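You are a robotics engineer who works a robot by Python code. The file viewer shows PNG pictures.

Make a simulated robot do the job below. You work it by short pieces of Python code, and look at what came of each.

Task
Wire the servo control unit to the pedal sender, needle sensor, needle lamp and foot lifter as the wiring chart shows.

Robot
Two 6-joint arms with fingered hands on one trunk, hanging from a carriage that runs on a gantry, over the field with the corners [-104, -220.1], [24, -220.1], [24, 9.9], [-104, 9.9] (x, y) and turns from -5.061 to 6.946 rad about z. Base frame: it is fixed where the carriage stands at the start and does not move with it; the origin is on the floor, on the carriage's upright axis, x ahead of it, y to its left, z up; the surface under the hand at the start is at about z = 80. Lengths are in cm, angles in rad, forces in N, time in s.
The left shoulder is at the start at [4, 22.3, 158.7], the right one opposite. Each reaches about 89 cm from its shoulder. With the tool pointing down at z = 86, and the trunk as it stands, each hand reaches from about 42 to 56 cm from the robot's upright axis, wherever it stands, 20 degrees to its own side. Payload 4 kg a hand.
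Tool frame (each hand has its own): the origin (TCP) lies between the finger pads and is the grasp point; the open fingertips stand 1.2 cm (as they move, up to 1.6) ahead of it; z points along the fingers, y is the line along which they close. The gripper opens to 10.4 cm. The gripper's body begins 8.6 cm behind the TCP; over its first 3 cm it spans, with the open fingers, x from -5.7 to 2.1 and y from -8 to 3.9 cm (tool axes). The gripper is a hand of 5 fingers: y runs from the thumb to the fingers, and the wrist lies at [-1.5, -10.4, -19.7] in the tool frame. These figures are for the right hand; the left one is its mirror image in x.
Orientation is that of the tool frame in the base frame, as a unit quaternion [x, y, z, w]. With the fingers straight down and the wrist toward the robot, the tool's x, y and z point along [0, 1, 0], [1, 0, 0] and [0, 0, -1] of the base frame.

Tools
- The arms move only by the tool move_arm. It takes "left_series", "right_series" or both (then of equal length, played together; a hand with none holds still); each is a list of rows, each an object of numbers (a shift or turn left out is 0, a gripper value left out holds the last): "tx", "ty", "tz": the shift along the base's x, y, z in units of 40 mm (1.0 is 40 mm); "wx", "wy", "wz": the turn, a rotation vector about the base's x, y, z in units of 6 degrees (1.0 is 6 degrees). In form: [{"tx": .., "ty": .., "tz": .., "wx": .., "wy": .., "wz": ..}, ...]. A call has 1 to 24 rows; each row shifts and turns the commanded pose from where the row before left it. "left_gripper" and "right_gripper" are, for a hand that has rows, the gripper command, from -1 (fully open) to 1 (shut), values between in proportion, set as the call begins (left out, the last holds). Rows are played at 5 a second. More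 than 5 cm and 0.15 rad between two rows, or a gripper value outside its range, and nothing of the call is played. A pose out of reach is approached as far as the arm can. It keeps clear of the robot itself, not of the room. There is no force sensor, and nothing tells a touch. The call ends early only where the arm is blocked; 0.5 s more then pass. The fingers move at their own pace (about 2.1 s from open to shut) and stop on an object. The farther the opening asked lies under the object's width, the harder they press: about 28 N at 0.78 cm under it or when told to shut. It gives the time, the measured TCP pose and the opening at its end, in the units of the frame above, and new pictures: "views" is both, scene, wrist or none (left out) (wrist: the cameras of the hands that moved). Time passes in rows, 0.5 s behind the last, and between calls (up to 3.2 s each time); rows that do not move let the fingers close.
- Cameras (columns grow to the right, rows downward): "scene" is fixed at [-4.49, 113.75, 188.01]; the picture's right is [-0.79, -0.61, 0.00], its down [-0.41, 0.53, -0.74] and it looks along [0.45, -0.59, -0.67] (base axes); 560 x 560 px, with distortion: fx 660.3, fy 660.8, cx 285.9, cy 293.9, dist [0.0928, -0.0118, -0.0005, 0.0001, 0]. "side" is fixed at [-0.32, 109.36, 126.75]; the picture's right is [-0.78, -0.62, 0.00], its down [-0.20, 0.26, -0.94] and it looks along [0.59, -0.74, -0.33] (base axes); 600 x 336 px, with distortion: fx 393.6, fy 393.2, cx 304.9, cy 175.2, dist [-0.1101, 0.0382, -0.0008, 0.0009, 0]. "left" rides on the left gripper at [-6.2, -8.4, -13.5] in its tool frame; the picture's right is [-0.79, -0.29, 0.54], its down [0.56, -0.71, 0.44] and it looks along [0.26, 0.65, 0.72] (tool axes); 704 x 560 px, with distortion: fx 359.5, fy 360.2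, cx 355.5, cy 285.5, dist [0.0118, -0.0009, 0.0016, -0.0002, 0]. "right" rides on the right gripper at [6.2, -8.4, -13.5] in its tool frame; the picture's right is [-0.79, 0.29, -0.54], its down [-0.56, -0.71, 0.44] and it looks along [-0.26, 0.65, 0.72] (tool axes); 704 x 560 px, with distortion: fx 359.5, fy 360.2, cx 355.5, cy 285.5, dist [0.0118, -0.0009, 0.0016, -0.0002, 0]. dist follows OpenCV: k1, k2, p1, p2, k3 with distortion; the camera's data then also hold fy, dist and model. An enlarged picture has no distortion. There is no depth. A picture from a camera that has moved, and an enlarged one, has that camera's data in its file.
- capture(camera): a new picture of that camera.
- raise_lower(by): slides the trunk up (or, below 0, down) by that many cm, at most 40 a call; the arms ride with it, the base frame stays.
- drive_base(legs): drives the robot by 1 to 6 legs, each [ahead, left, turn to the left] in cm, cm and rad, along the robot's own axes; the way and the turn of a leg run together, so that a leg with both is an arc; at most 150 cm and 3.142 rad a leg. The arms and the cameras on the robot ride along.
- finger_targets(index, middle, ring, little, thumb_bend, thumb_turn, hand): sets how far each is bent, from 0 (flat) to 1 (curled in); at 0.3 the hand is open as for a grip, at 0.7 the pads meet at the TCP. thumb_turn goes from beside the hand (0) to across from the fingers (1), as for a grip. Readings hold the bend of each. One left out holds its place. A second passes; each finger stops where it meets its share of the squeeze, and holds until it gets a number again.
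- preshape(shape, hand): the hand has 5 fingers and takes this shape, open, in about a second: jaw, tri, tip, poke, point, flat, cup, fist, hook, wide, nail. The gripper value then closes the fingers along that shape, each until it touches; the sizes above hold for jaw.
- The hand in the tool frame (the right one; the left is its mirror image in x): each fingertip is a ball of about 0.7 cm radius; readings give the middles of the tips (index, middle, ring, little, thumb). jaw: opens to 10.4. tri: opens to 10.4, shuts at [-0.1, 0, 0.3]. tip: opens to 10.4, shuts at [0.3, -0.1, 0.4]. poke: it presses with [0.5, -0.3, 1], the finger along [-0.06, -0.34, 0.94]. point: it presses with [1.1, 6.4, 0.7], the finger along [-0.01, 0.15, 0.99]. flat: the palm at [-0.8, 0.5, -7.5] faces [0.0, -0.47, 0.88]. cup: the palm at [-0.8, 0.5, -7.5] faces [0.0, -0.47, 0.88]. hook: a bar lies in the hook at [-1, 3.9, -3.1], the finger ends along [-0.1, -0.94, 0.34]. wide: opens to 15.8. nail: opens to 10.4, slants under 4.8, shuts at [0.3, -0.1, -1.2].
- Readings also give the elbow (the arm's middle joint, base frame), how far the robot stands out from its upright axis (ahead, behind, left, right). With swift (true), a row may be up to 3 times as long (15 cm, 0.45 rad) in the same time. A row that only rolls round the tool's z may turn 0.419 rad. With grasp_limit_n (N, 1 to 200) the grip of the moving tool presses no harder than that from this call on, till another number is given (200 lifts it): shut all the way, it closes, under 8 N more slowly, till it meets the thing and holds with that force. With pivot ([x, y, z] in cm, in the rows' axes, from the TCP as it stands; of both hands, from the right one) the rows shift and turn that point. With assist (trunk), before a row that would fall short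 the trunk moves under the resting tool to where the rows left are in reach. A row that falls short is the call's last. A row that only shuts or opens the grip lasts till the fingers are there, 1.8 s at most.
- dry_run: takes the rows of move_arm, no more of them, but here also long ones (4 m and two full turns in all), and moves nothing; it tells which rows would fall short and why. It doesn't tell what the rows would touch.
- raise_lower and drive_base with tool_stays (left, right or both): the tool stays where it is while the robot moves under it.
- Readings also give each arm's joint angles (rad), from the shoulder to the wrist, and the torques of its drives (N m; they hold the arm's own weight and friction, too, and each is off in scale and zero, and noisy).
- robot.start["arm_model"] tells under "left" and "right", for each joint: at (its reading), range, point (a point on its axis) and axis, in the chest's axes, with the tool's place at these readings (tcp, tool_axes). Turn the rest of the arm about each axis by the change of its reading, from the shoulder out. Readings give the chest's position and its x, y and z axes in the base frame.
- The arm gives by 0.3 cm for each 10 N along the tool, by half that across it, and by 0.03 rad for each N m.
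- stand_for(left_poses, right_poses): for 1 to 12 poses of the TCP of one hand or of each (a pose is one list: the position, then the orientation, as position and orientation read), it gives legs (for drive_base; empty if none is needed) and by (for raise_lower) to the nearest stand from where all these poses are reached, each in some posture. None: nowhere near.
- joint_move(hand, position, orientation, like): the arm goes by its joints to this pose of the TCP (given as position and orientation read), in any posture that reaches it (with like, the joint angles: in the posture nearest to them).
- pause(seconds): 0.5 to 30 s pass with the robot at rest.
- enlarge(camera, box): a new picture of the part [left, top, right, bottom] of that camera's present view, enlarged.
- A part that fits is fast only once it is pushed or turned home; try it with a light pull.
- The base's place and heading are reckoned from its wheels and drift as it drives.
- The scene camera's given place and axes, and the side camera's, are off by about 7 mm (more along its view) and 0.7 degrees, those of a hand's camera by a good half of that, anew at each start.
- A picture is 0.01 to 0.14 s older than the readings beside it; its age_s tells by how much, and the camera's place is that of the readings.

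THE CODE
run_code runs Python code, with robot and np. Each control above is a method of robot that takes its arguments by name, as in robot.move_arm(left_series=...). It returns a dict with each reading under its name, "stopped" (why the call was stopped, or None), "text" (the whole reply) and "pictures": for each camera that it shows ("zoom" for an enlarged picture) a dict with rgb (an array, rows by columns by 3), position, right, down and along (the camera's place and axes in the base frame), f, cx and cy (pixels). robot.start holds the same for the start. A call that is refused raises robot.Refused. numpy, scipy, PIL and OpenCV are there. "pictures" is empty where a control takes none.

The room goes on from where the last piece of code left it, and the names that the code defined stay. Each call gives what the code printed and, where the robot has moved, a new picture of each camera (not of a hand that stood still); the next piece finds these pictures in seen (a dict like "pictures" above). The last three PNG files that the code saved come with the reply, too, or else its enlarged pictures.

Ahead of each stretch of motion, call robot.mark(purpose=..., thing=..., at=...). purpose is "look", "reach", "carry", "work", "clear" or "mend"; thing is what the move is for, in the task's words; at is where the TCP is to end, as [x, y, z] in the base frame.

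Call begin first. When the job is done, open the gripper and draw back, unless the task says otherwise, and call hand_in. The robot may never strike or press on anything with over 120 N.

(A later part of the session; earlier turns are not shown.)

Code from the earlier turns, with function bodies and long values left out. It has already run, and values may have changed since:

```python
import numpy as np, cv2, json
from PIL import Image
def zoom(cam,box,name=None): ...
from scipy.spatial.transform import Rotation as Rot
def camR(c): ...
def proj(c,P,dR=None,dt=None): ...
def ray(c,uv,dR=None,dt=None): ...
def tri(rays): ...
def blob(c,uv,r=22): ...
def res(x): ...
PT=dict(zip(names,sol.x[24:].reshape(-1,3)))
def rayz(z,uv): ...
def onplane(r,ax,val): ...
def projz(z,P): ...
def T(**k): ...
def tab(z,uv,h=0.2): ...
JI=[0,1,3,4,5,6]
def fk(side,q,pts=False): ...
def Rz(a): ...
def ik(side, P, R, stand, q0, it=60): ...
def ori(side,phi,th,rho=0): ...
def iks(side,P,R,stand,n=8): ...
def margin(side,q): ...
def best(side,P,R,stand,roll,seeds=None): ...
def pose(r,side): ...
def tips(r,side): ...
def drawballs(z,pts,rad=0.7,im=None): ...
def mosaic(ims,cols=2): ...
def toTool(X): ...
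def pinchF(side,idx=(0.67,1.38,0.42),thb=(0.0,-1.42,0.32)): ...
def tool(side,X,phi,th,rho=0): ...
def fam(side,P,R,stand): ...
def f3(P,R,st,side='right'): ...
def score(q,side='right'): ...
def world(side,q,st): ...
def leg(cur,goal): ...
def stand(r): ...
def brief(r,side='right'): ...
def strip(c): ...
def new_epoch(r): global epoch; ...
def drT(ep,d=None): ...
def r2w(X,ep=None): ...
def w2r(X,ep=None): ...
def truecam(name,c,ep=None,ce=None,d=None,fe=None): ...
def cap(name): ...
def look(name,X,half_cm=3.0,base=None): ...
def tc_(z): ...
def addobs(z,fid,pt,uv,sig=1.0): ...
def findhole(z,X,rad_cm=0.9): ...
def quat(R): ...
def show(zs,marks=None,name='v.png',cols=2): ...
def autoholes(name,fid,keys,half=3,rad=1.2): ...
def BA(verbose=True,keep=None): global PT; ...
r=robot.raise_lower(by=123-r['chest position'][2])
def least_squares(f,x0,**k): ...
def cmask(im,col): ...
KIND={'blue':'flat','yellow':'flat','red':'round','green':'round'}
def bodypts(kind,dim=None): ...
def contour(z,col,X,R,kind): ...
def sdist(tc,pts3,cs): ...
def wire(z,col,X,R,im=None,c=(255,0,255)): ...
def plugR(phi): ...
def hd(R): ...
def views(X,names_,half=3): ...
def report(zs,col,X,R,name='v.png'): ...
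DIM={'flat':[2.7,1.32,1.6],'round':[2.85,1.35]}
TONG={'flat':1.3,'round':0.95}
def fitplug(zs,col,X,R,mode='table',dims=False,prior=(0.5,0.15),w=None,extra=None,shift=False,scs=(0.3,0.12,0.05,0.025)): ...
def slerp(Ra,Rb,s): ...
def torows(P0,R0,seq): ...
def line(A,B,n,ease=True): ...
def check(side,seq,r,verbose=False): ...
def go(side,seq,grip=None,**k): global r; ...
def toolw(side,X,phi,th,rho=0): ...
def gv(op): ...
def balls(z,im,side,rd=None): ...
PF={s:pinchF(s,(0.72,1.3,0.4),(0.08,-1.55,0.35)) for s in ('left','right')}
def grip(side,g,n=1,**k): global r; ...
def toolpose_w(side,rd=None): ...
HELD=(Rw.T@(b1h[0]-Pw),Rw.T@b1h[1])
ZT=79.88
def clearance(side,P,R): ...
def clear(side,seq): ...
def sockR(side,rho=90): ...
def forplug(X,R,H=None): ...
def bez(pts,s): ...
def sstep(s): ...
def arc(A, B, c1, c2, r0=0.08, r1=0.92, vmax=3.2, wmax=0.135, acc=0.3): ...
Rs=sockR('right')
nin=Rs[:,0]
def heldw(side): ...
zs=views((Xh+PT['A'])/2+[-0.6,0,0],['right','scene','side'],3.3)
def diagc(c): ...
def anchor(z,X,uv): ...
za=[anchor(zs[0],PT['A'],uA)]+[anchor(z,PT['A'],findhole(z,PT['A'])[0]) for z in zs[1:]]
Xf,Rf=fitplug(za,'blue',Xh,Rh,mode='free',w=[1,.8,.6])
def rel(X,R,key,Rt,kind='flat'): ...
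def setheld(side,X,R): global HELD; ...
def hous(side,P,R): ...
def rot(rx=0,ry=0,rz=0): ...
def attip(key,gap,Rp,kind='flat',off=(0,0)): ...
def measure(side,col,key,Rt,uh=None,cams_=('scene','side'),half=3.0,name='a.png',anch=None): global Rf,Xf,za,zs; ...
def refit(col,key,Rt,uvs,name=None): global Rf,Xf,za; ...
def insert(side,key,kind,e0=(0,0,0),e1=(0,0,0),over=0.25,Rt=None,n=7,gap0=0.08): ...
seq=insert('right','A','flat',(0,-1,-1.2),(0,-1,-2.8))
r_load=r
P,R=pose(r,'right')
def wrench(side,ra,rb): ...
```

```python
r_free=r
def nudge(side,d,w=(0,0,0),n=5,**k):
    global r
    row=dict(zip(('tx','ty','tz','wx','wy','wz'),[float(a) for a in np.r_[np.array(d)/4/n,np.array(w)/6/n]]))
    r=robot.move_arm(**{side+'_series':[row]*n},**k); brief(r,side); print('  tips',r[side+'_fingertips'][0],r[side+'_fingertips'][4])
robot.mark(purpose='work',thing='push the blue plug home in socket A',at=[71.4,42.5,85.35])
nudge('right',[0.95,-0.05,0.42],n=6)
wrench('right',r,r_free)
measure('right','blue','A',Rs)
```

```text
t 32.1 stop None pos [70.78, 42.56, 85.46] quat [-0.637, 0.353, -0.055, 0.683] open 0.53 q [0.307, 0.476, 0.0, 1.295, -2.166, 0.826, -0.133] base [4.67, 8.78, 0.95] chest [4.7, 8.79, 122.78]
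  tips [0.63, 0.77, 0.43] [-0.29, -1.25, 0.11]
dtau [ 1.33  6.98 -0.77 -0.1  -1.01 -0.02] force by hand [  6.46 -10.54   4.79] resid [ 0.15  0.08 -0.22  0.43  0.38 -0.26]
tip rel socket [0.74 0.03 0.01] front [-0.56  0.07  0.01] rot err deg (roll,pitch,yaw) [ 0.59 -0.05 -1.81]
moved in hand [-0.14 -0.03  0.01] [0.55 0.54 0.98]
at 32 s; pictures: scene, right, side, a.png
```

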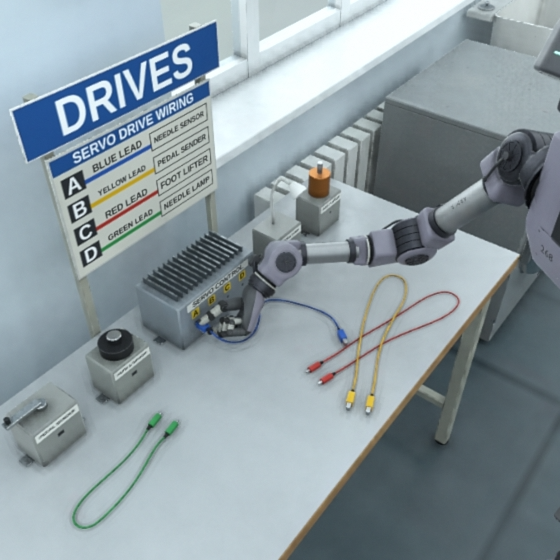

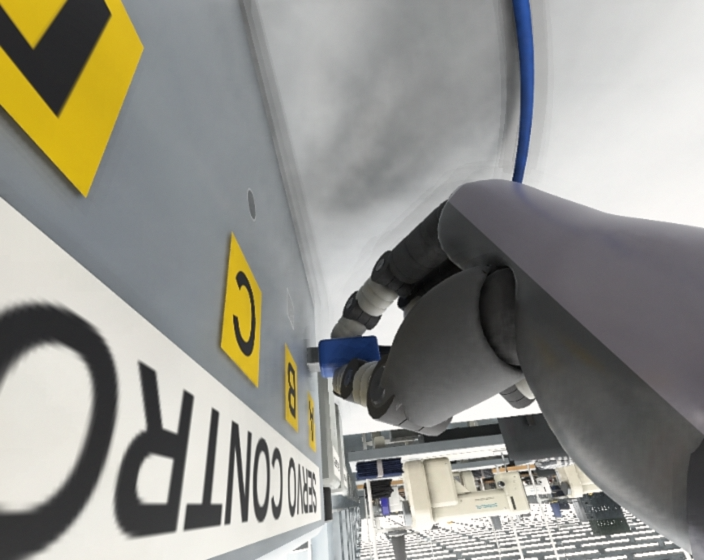

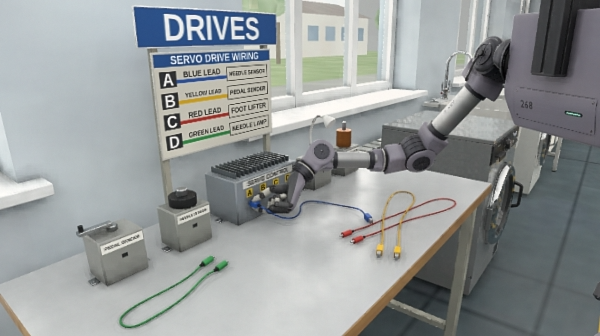

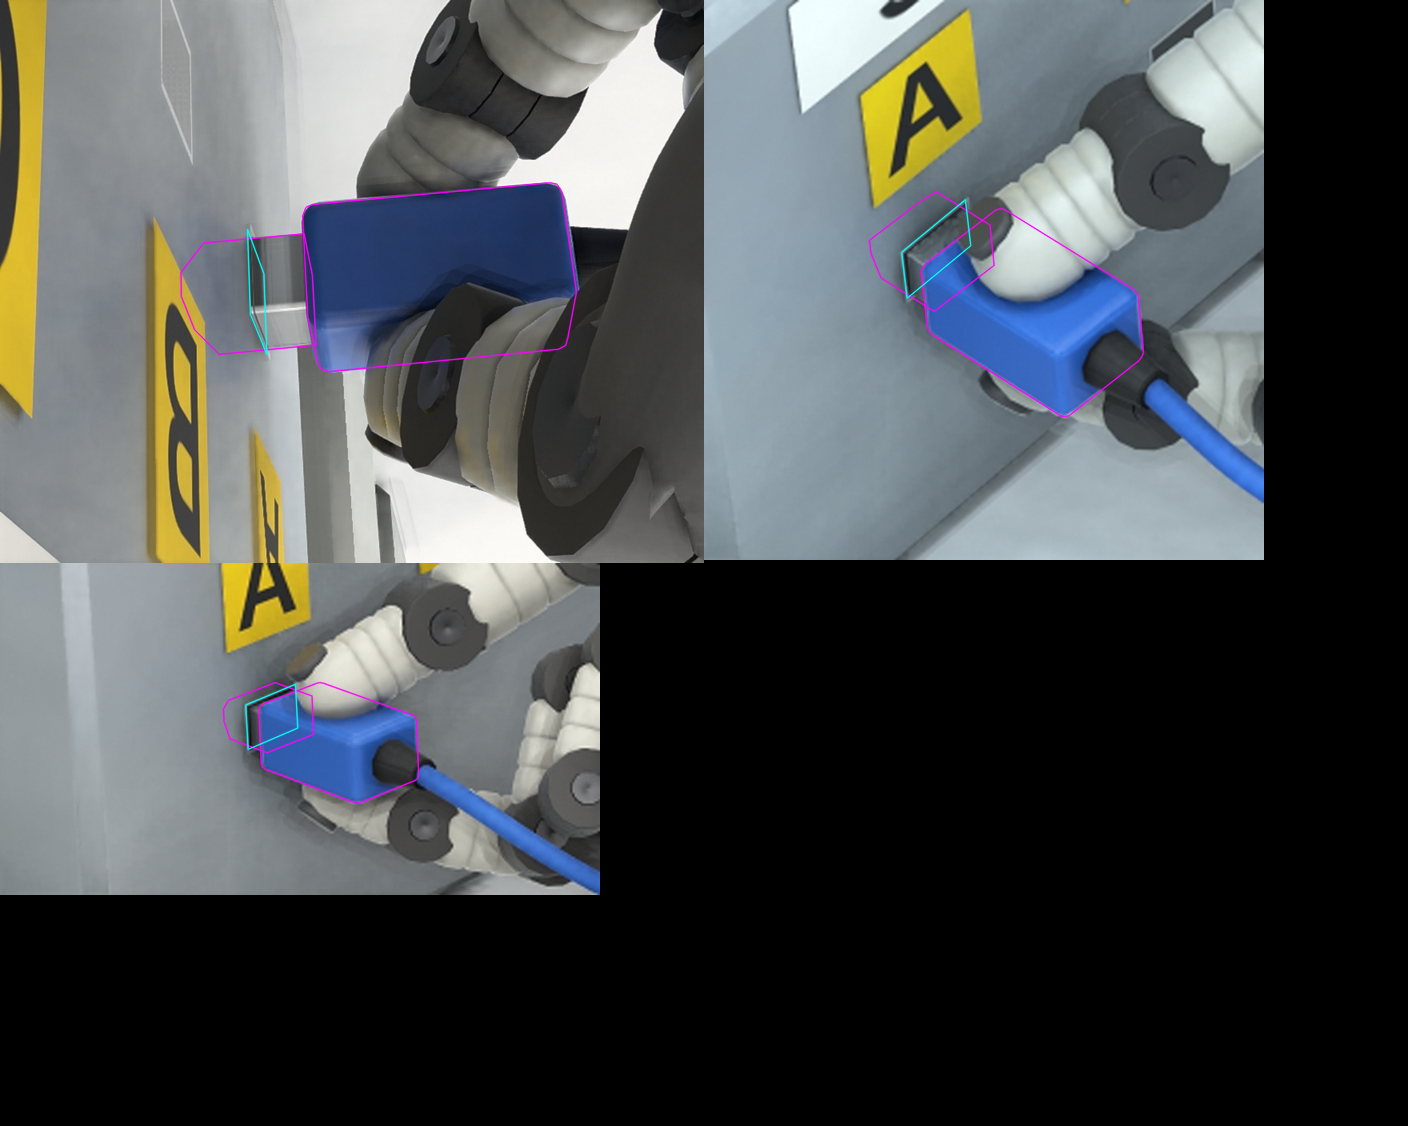

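```python
setheld('right',Xf,Rf); P,R=pose(r,'right'); print(hous('right',P+[0.7,0,0],R))
nudge('right',[0.85,-0.05,0.05],w=(0,0,-0.8),n=5)
wrench('right',r,r_free)
measure('right','blue','A',Rs)
```

```text
(np.float64(0.15), array([72.9 , 26.95, 92.21]))
t 33.2 stop None pos [71.49, 42.35, 85.58] quat [-0.636, 0.355, -0.058, 0.682] open 0.53 q [0.318, 0.48, 0.0, 1.281, -2.168, 0.824, -0.131] base [4.67, 8.78, 0.95] chest [4.48, 8.78, 122.88]
  tips [0.6, 0.93, 0.35] [-0.33, -1.13, 0.13]
dtau [ 3.54  9.2  -1.33 -0.38 -1.46  0.  ] force by hand [12.67 -8.82  4.97] resid [ 0.36  0.15 -0.34  0.49  0.97 -0.3 ]
tip rel socket [1.26 0.04 0.03] front [-0.04  0.03  0.03] rot err deg (roll,pitch,yaw) [-0.09 -0.25  0.47]
moved in hand [-0.2   0.19 -0.1 ] [-0.58 -0.17  2.71]
at 33 s; pictures: scene, right, side, a.png
```

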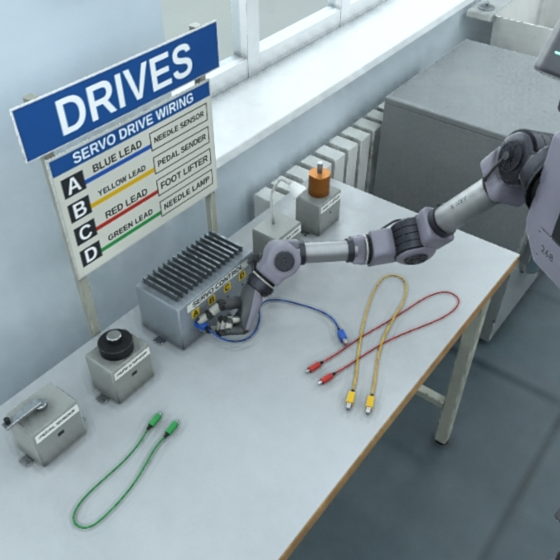

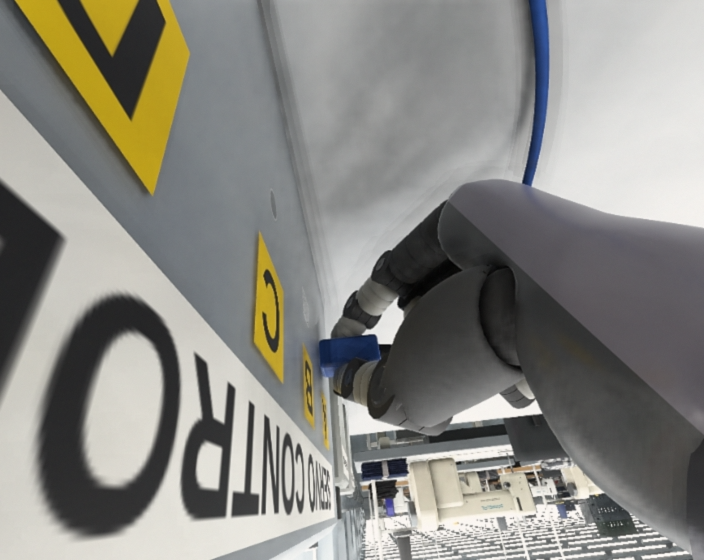

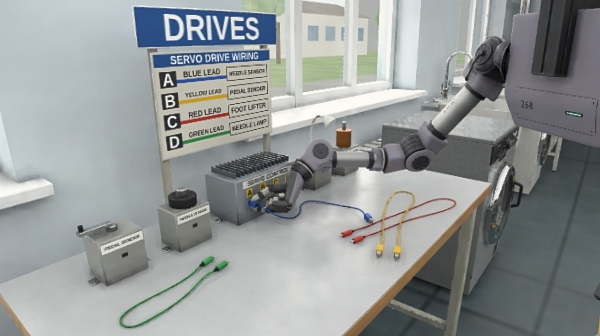

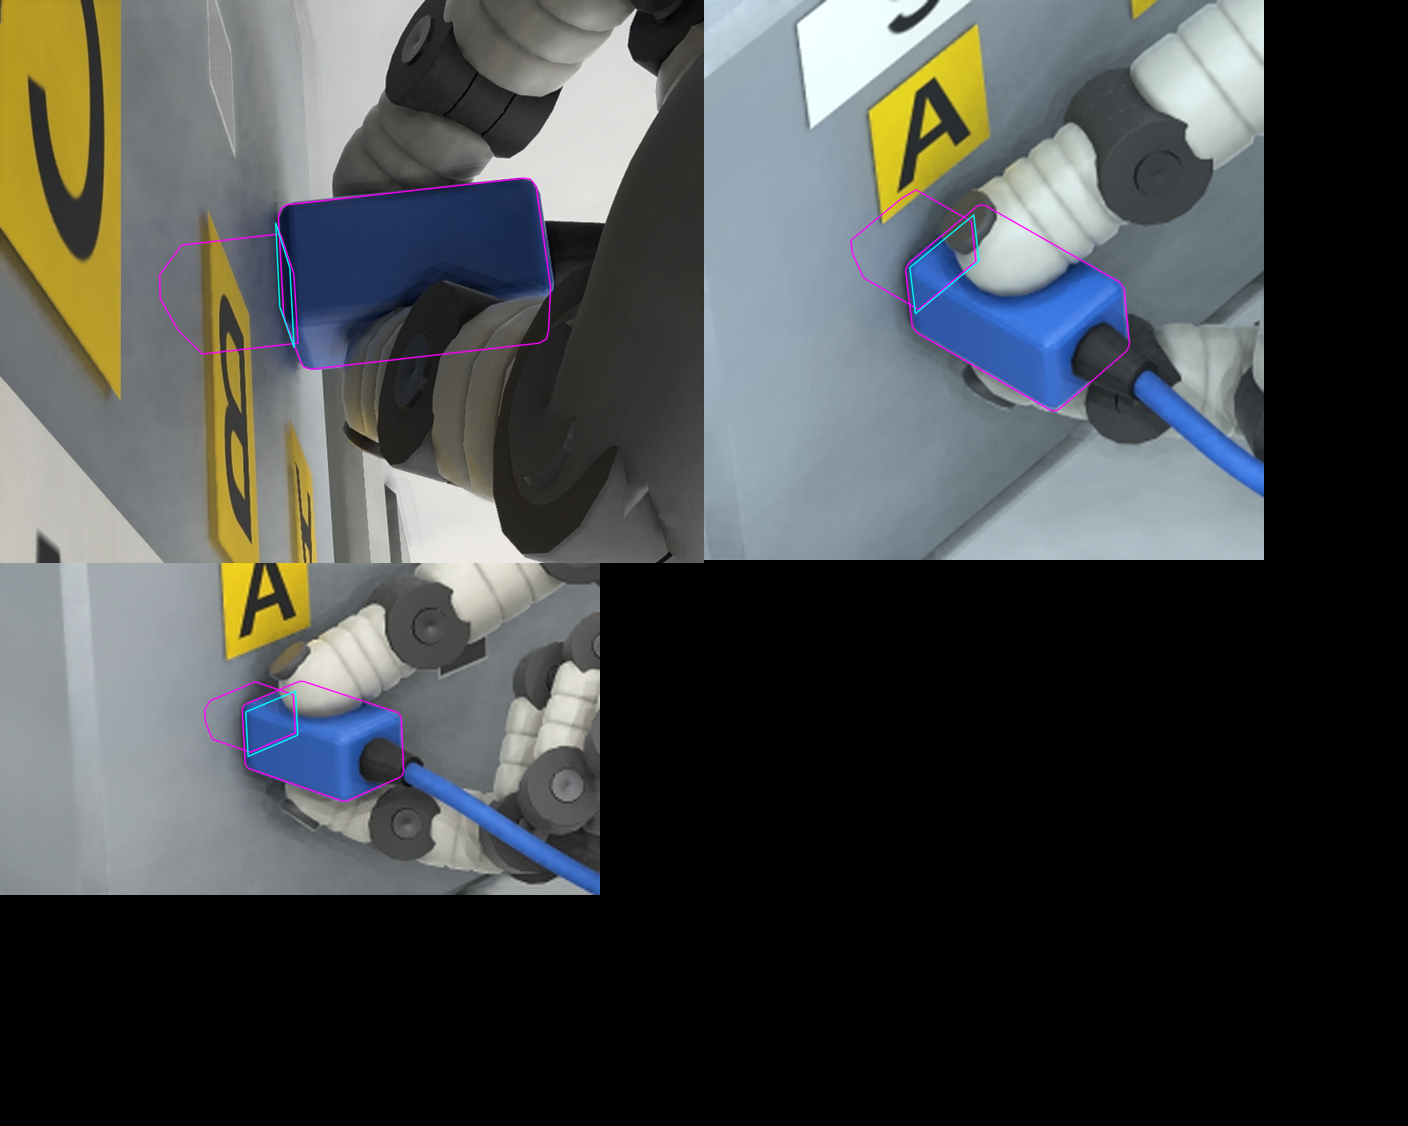

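```python
def steps(side,ds,**k):
    global r
    rows=[]
    for d,n in ds: rows+=[dict(zip(('tx','ty','tz'),[float(a) for a in np.array(d)/4/n]))]*n
    r=robot.move_arm(**{side+'_series':rows},**k); brief(r,side); print('  tips',r[side+'_fingertips'][0],r[side+'_fingertips'][4])
setheld('right',Xf,Rf)
robot.mark(purpose='work',thing='press the blue plug home in socket A and try it with a light pull',at=[71.2,42.45,85.45])
steps('right',[([0.2,0,0],1),([0,0,0],1),([-1.45,0.05,-0.42],5)])
wrench('right',r,r_free)
measure('right','blue','A',Rs)
```

```text
t 35.0 stop None pos [71.16, 42.54, 85.47] quat [-0.635, 0.356, -0.063, 0.683] open 0.56 q [0.305, 0.471, 0.0, 1.304, -2.199, 0.82, -0.101] base [4.68, 8.78, 0.95] chest [4.76, 8.62, 122.96]
  tips [0.59, 0.76, 0.41] [-0.1, -1.27, 0.34]
dtau [-0.21 -2.39  0.08  0.21  0.37  0.01] force by hand [-1.53  4.4  -1.95] resid [-0.   -0.   -0.01  0.05 -0.02  0.09]
tip rel socket [1.26 0.07 0.05] front [-0.04  0.06  0.07] rot err deg (roll,pitch,yaw) [0.24 0.94 0.33]
moved in hand [ 0.32 -0.15  0.14] [0.38 1.53 0.36]
at 35 s; pictures: scene, left, side, a.png
```

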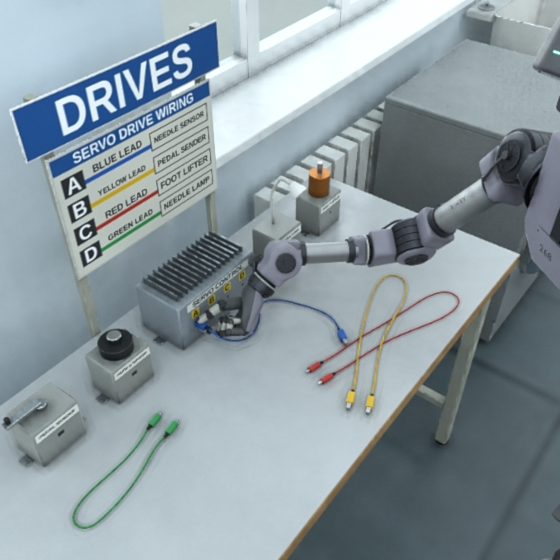

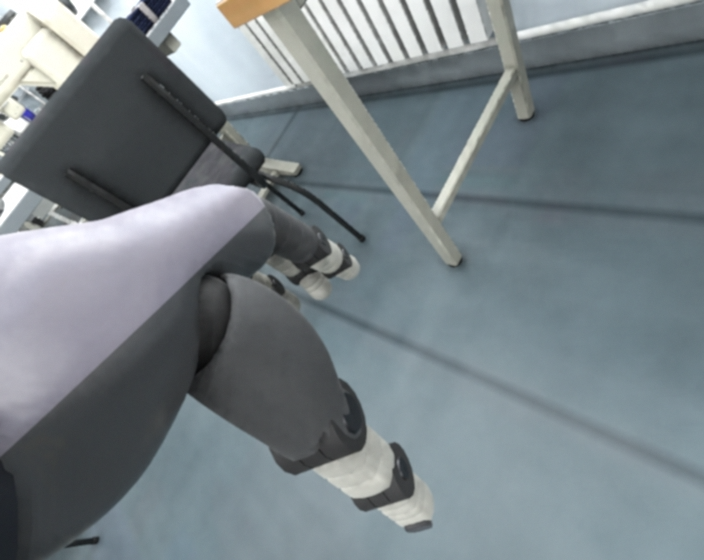

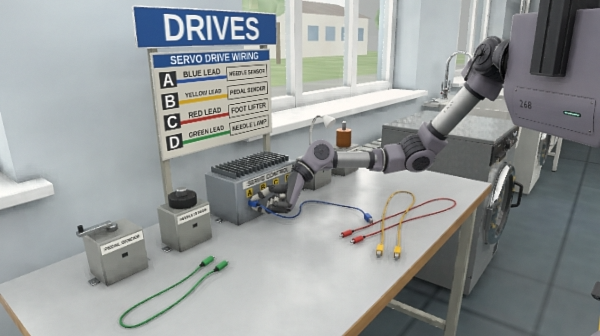

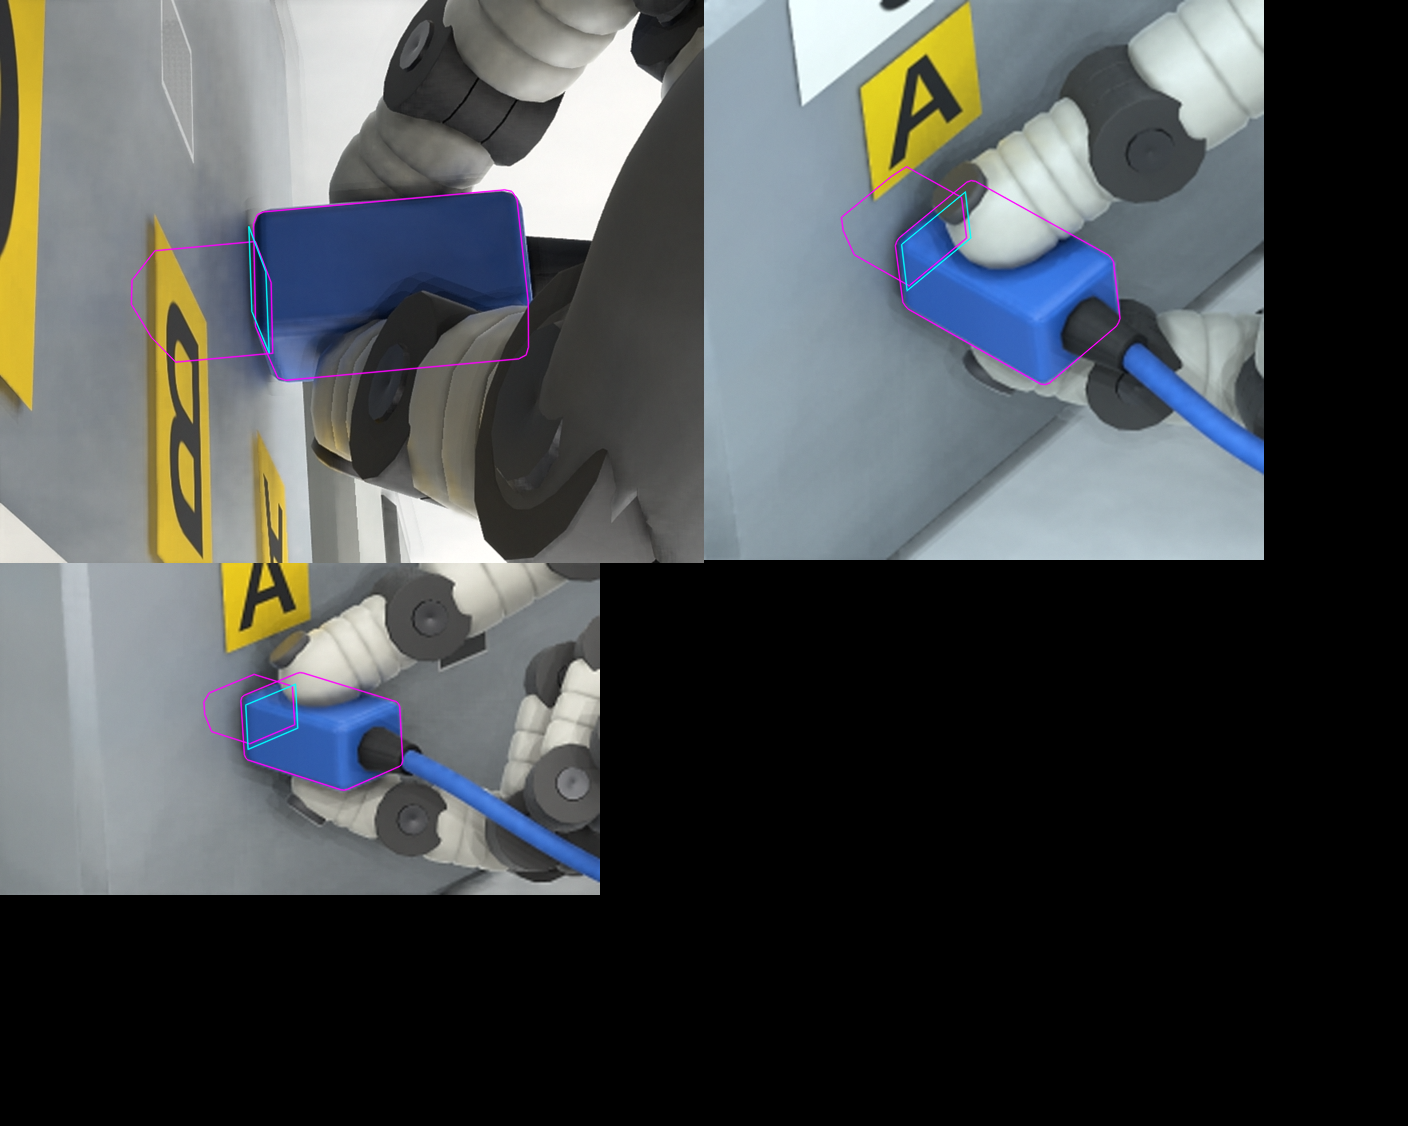

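```python
def findplug(col,uv_scene,phi,cams_=('scene','side'),name='a.png',rho=0,extra_views=()):
    kind=KIND[col]; h=0.82 if (kind=='flat' and rho==0) else 0.675
    c=truecam('scene',cap('scene')); Xc=onplane(ray(c,uv_scene),2,ZT+h); R0=plugR(phi)@rot(rho,0,0); X0=Xc+R0[:,0]*DIM[kind][0]/2
    zs_=views(Xc,list(cams_),3.2)
    for i in range(2): X0,R0=fitplug(zs_,col,X0,R0,extra=lambda X,R:np.array([(X[2]-ZT-h)/0.05]),prior=(1,0.4),w=[1]*len(zs_))
    print(col,X0,hd(R0).round(1)); Image.fromarray(mosaic([wire(z,col,X0,R0) for z in zs_],2)).save(name); return X0,R0
b2=findplug('blue',(342,335),140)
zz=zoom('scene',[180,270,380,380])
```

```text
blue [46.64 23.79 80.66] 143.9
at 35 s; pictures: a.png
```

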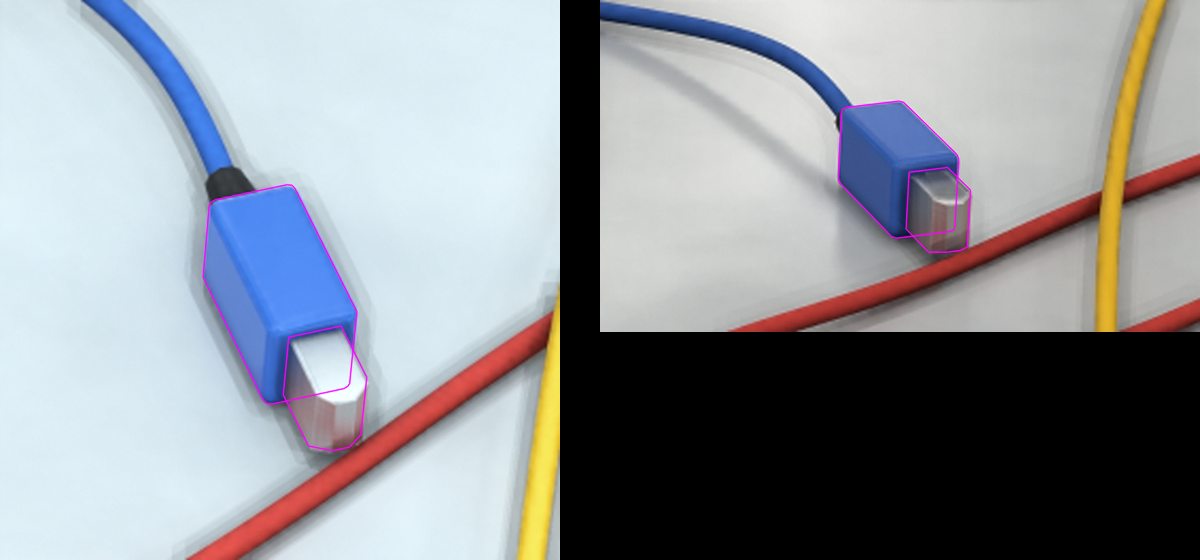

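```python
TH=35
def predheld(side,th,back=1.7,dz=-0.15,skew=9.5):
    o,F=PF[side]; Rp=ori(side,0,th); Rt=Rp@F.T   # tool in plug frame
    Xp=o+Rt.T@np.array([back-0.15,0,dz]); R=Rt.T
    d=rot(0,0,-skew if side=='right' else skew); return o+d@(Xp-o),d@R
print(predheld('right',30,1.55),HELD)
Hp=predheld('right',TH); st=stand(r)
for g in (3,0):
    T_=forplug(PT['sensor']-nin*g,Rs,Hp); print(f3(*T_,st),hous('right',*T_),np.round(clearance('right',*T_),2))
G=b2[0]-1.7*b2[1][:,0]; G[2]=80.93
Tg=toolw('right',G,hd(b2[1]),TH); print(f3(*Tg,st),np.round(clearance('right',*Tg),2))
P,R=pose(r,'right')
out=(P+np.array([-1.3,-3.0,0.1]),R)
seq=line((P,R),out,4)+arc(out,(Tg[0]+[0,0,4.0],Tg[1]),np.array([-3,-3,9.]),np.array([0,0,7.]),0.12,0.92)
print(len(seq)); check('right',seq,r); clear('right',seq)
```

```text
(array([ 1.45, -0.57,  1.2 ]), array([[ 0.8 , -0.38,  0.47],
       [-0.33, -0.93, -0.17],
       [ 0.5 , -0.02, -0.87]])) (array([ 0.92, -0.24,  1.39]), array([[ 0.73, -0.41,  0.54],
       [-0.37, -0.91, -0.19],
       [ 0.57, -0.06, -0.82]]))
[ 0.72  0.11  0.    0.74 -2.49  0.6  -0.23] (np.float64(4.4), array([68.65, 45.2 , 91.94])) [1.21 6.   3.31 1.  ]
[ 0.81  0.14  0.    0.53 -2.34  0.54 -0.4 ] (np.float64(1.4), array([71.65, 45.22, 91.94])) [1.21 6.   0.31 1.  ]
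[-0.45  0.99  0.    1.95 -2.03  0.61 -2.51] [ 0.03  1.   13.01 15.  ]
31
check: margin 0.44 max dq 0.14 lowest elbow/wrist 94.5 end q [-0.47  1.2   0.    2.05 -2.05  0.55 -2.28]
table 1.66 part 6 row 0 | boxes 0.38 part 1 row 0 | end [ 4.03  1.   12.48 15.  ]
at 35 s; pictures: none, as the robot has not moved
```

```python
def arc(A,B,c1,c2,r0=0.08,r1=0.92,vmax=3.6,wmax=0.14,acc=0.35,nmax=24):
    ss=np.linspace(0,1,401); ctl=[A[0],A[0]+np.array(c1),B[0]+np.array(c2),B[0]]; Ps=np.array([bez(ctl,s) for s in ss])
    ang=np.linalg.norm(Rot.from_matrix(B[1]@A[1].T).as_rotvec()); us=sstep((ss-r0)/(r1-r0))
    dl=np.linalg.norm(np.diff(Ps,axis=0),axis=1); L=np.r_[0,np.cumsum(dl)]; dist=np.minimum(L,L[-1]-L); v=np.minimum(vmax,0.55+np.sqrt(2*acc*dist))[1:]
    tt=np.r_[0,np.cumsum(np.maximum(dl/v,np.diff(us)*ang/wmax))]; n=min(nmax,int(np.ceil(tt[-1]))); si=np.interp(np.arange(1,n+1)/n*tt[-1],tt,ss)
    return [(bez(ctl,s),slerp(A[1],B[1],sstep((s-r0)/(r1-r0)))) for s in si]
def go(side,seq,grip=None,**k):
    global r
    rows=torows(*pose(r,side),seq)
    for i in range(0,len(rows),24):
        rw=rows[i:i+24]; a={side+'_series':rw}
        if any(np.linalg.norm([x['tx'],x['ty'],x['tz']])*4>4.95 or np.radians(np.linalg.norm([x['wx'],x['wy'],x['wz']])*6)>0.149 for x in rw): a['swift']=True
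        if grip is not None: a[side+'_gripper']=grip
        r=robot.move_arm(**a,**k)
        if r['stopped']: print('STOPPED',r['text'][:400]); break
    brief(r,side); P,R=pose(r,side); print('  err',P-seq[-1][0],np.degrees(Rot.from_matrix(R@seq[-1][1].T).as_rotvec()),'tips',r[side+'_fingertips'][0],r[side+'_fingertips'][4])
robot.mark(purpose='clear',thing='blue plug in socket A',at=[float(a) for a in out[0]])
go('right',[(P,R)]*3+line((P,R),out,4),grip=gv(3.0))
b2=findplug('blue',(342,335),hd(b2[1]))
G=b2[0]-1.7*b2[1][:,0]; G[2]=80.93; Tg=toolw('right',G,hd(b2[1]),TH)
robot.mark(purpose='reach',thing='second plug of the blue lead',at=[float(a) for a in Tg[0]])
seq=arc(pose(r,'right'),(Tg[0]+[0,0,4.0],Tg[1]),[-3,-3,9.],[0,0,7.],0.12,0.92); check('right',seq,r); clear('right',seq)
go('right',seq)
```

```text
t 37.8 stop None pos [69.74, 39.52, 85.48] quat [-0.635, 0.358, -0.062, 0.682] open 3.09 q [0.201, 0.534, 0.0, 1.419, -2.162, 0.805, -0.044] base [4.68, 8.78, 0.95] chest [4.71, 8.6, 122.96]
  err [-0.12 -0.02 -0.09] [-0.02  0.27 -0.07] tips [0.65, 2.15, 0.45] [0.06, -2.24, 0.36]
blue [46.63 23.79 80.67] 143.9
check: margin 0.44 max dq 0.16 lowest elbow/wrist 94.8 end q [-0.47  1.2   0.    2.05 -2.04  0.55 -2.29]
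table 2.7 part 6 row 0 | boxes 1.97 part 1 row 0 | end [ 4.03  1.   12.46 15.  ]
t 43.0 stop None pos [48.46, 22.48, 85.12] quat [0.398, 0.867, 0.066, -0.291] open 3.09 q [-0.478, 1.222, 0.0, 2.058, -2.047, 0.545, -2.262] base [4.68, 8.78, 0.95] chest [4.71, 8.62, 122.96]
  err [-0.04 -0.07  0.12] [-0.45  0.   -0.13] tips [0.65, 2.15, 0.45] [0.06, -2.24, 0.36]
at 43 s; pictures: scene, right, side, a.png
```

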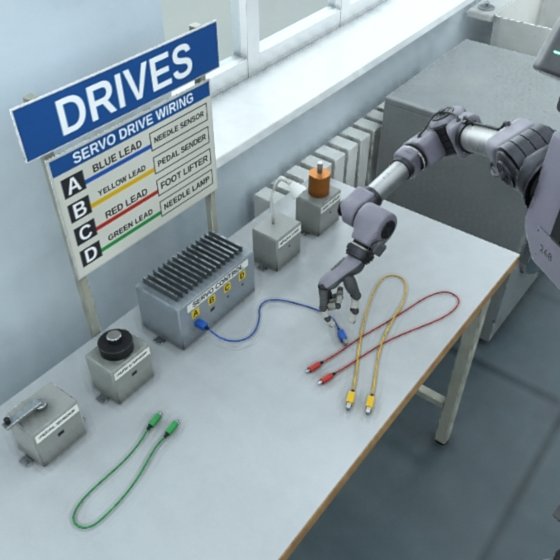

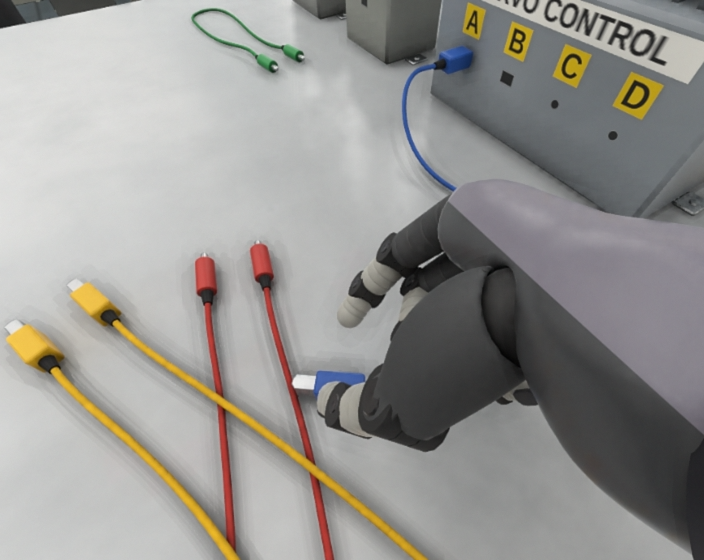

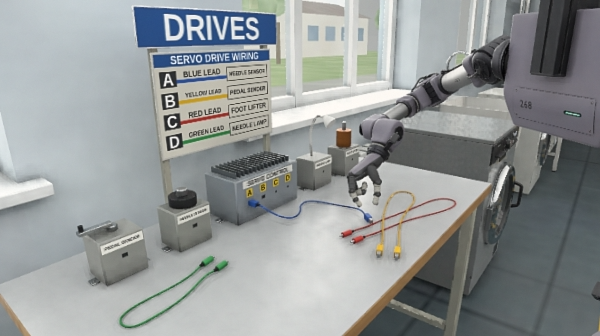

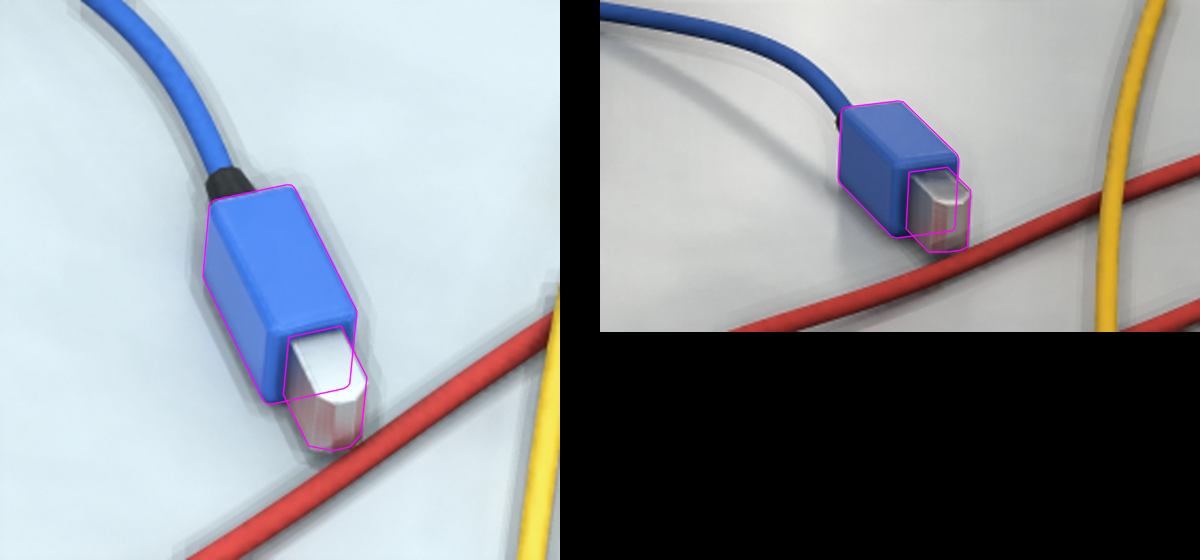

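```python
_=autoholes('right','r5',['B','C','D'],2,0.5); BA(False)
def refine(side,col,pl,rho=0,name='a.png',half=4):
    kind=KIND[col]; h=0.82 if (kind=='flat' and rho==0) else 0.675
    zs_=views(pl[0]-1.4*pl[1][:,0]+[0,0,1],[side,'scene','side'],half)
    X,R=fitplug(zs_,col,*pl,extra=lambda X,R:np.array([(X[2]-ZT-h)/0.04]),w=[1,.7,.5]); print(col,X,hd(R).round(1),'shift',X-pl[0])
    Image.fromarray(mosaic([balls(z,wire(z,col,X,R),side) for z in zs_],2)).save(name); return X,R
b2=refine('right','blue',b2)
z1=look('scene',[56,23,82],10); z2=look('side',[56,23,82],8); show([z1,z2],None,'b.png')
```

```text
B [343.32 255.81] [350.14 280.74]
C [342.86 257.23] [347.96 281.3 ]
D [349.46 261.94] [353.09 282.9 ]
rms 0.38 worst [('right0', '@ri', [0.4, -1.4]), ('side0', 'sc_lampL', [-0.4, -1.2]), ('r2', 'g2tip', [-0.2, 1.0]), ('scene0', 'sc_lampL', [-0.1, 1.0])]
blue [46.6  23.78 80.7 ] 143.9 shift [-0.03 -0.02  0.03]
at 43 s; pictures: a.png, b.png
```

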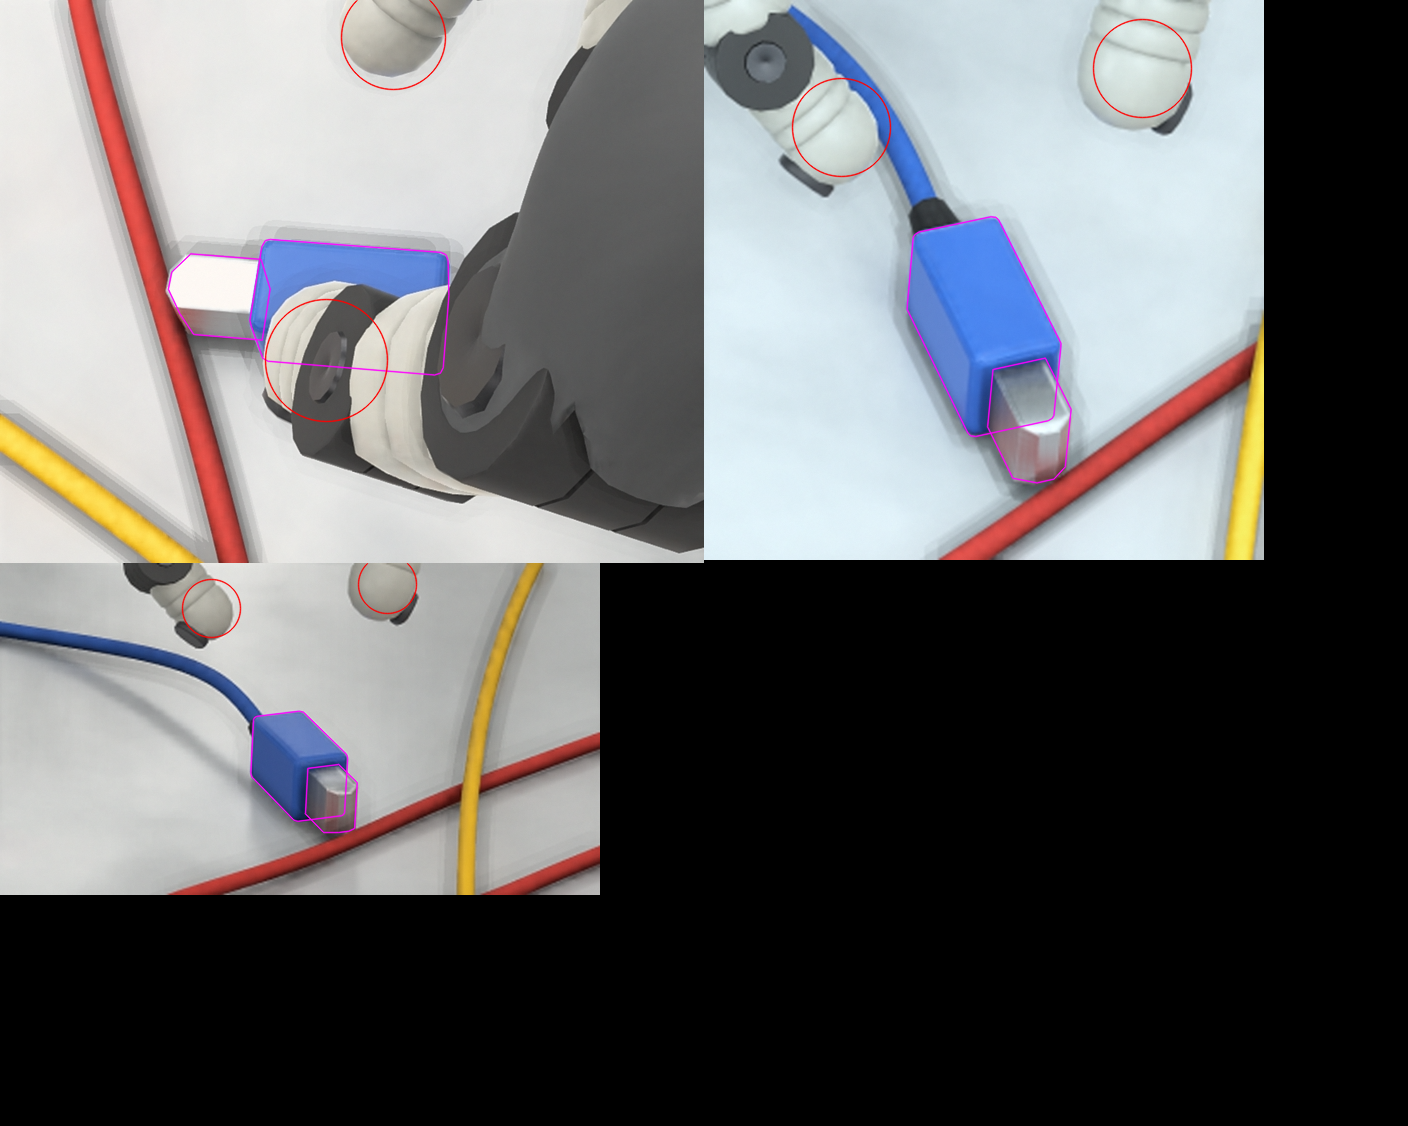

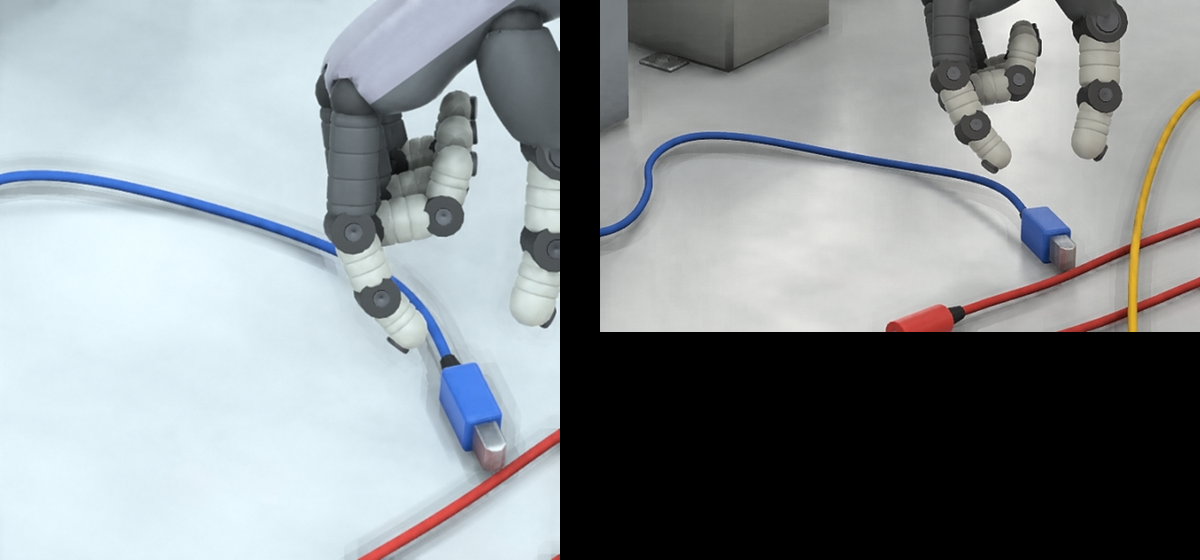

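```python
G=b2[0]-1.7*b2[1][:,0]; G[2]=80.93; Tg=toolw('right',G,hd(b2[1]),TH)
go('right',line(pose(r,'right'),Tg,6))
b2=refine('right','blue',b2,half=3.2)
```

```text
t 44.4 stop None pos [48.45, 22.73, 81.06] quat [0.392, 0.868, 0.071, -0.295] open 3.1 q [-0.449, 0.99, 0.0, 1.948, -2.011, 0.597, -2.541] base [4.68, 8.78, 0.95] chest [4.72, 8.63, 122.97]
  err [-0.01  0.19  0.06] [0.42 0.09 0.36] tips [0.65, 2.15, 0.45] [0.06, -2.24, 0.36]
blue [46.59 23.74 80.67] 144.2 shift [-0.01 -0.04 -0.03]
at 44 s; pictures: scene, right, side, a.png
```

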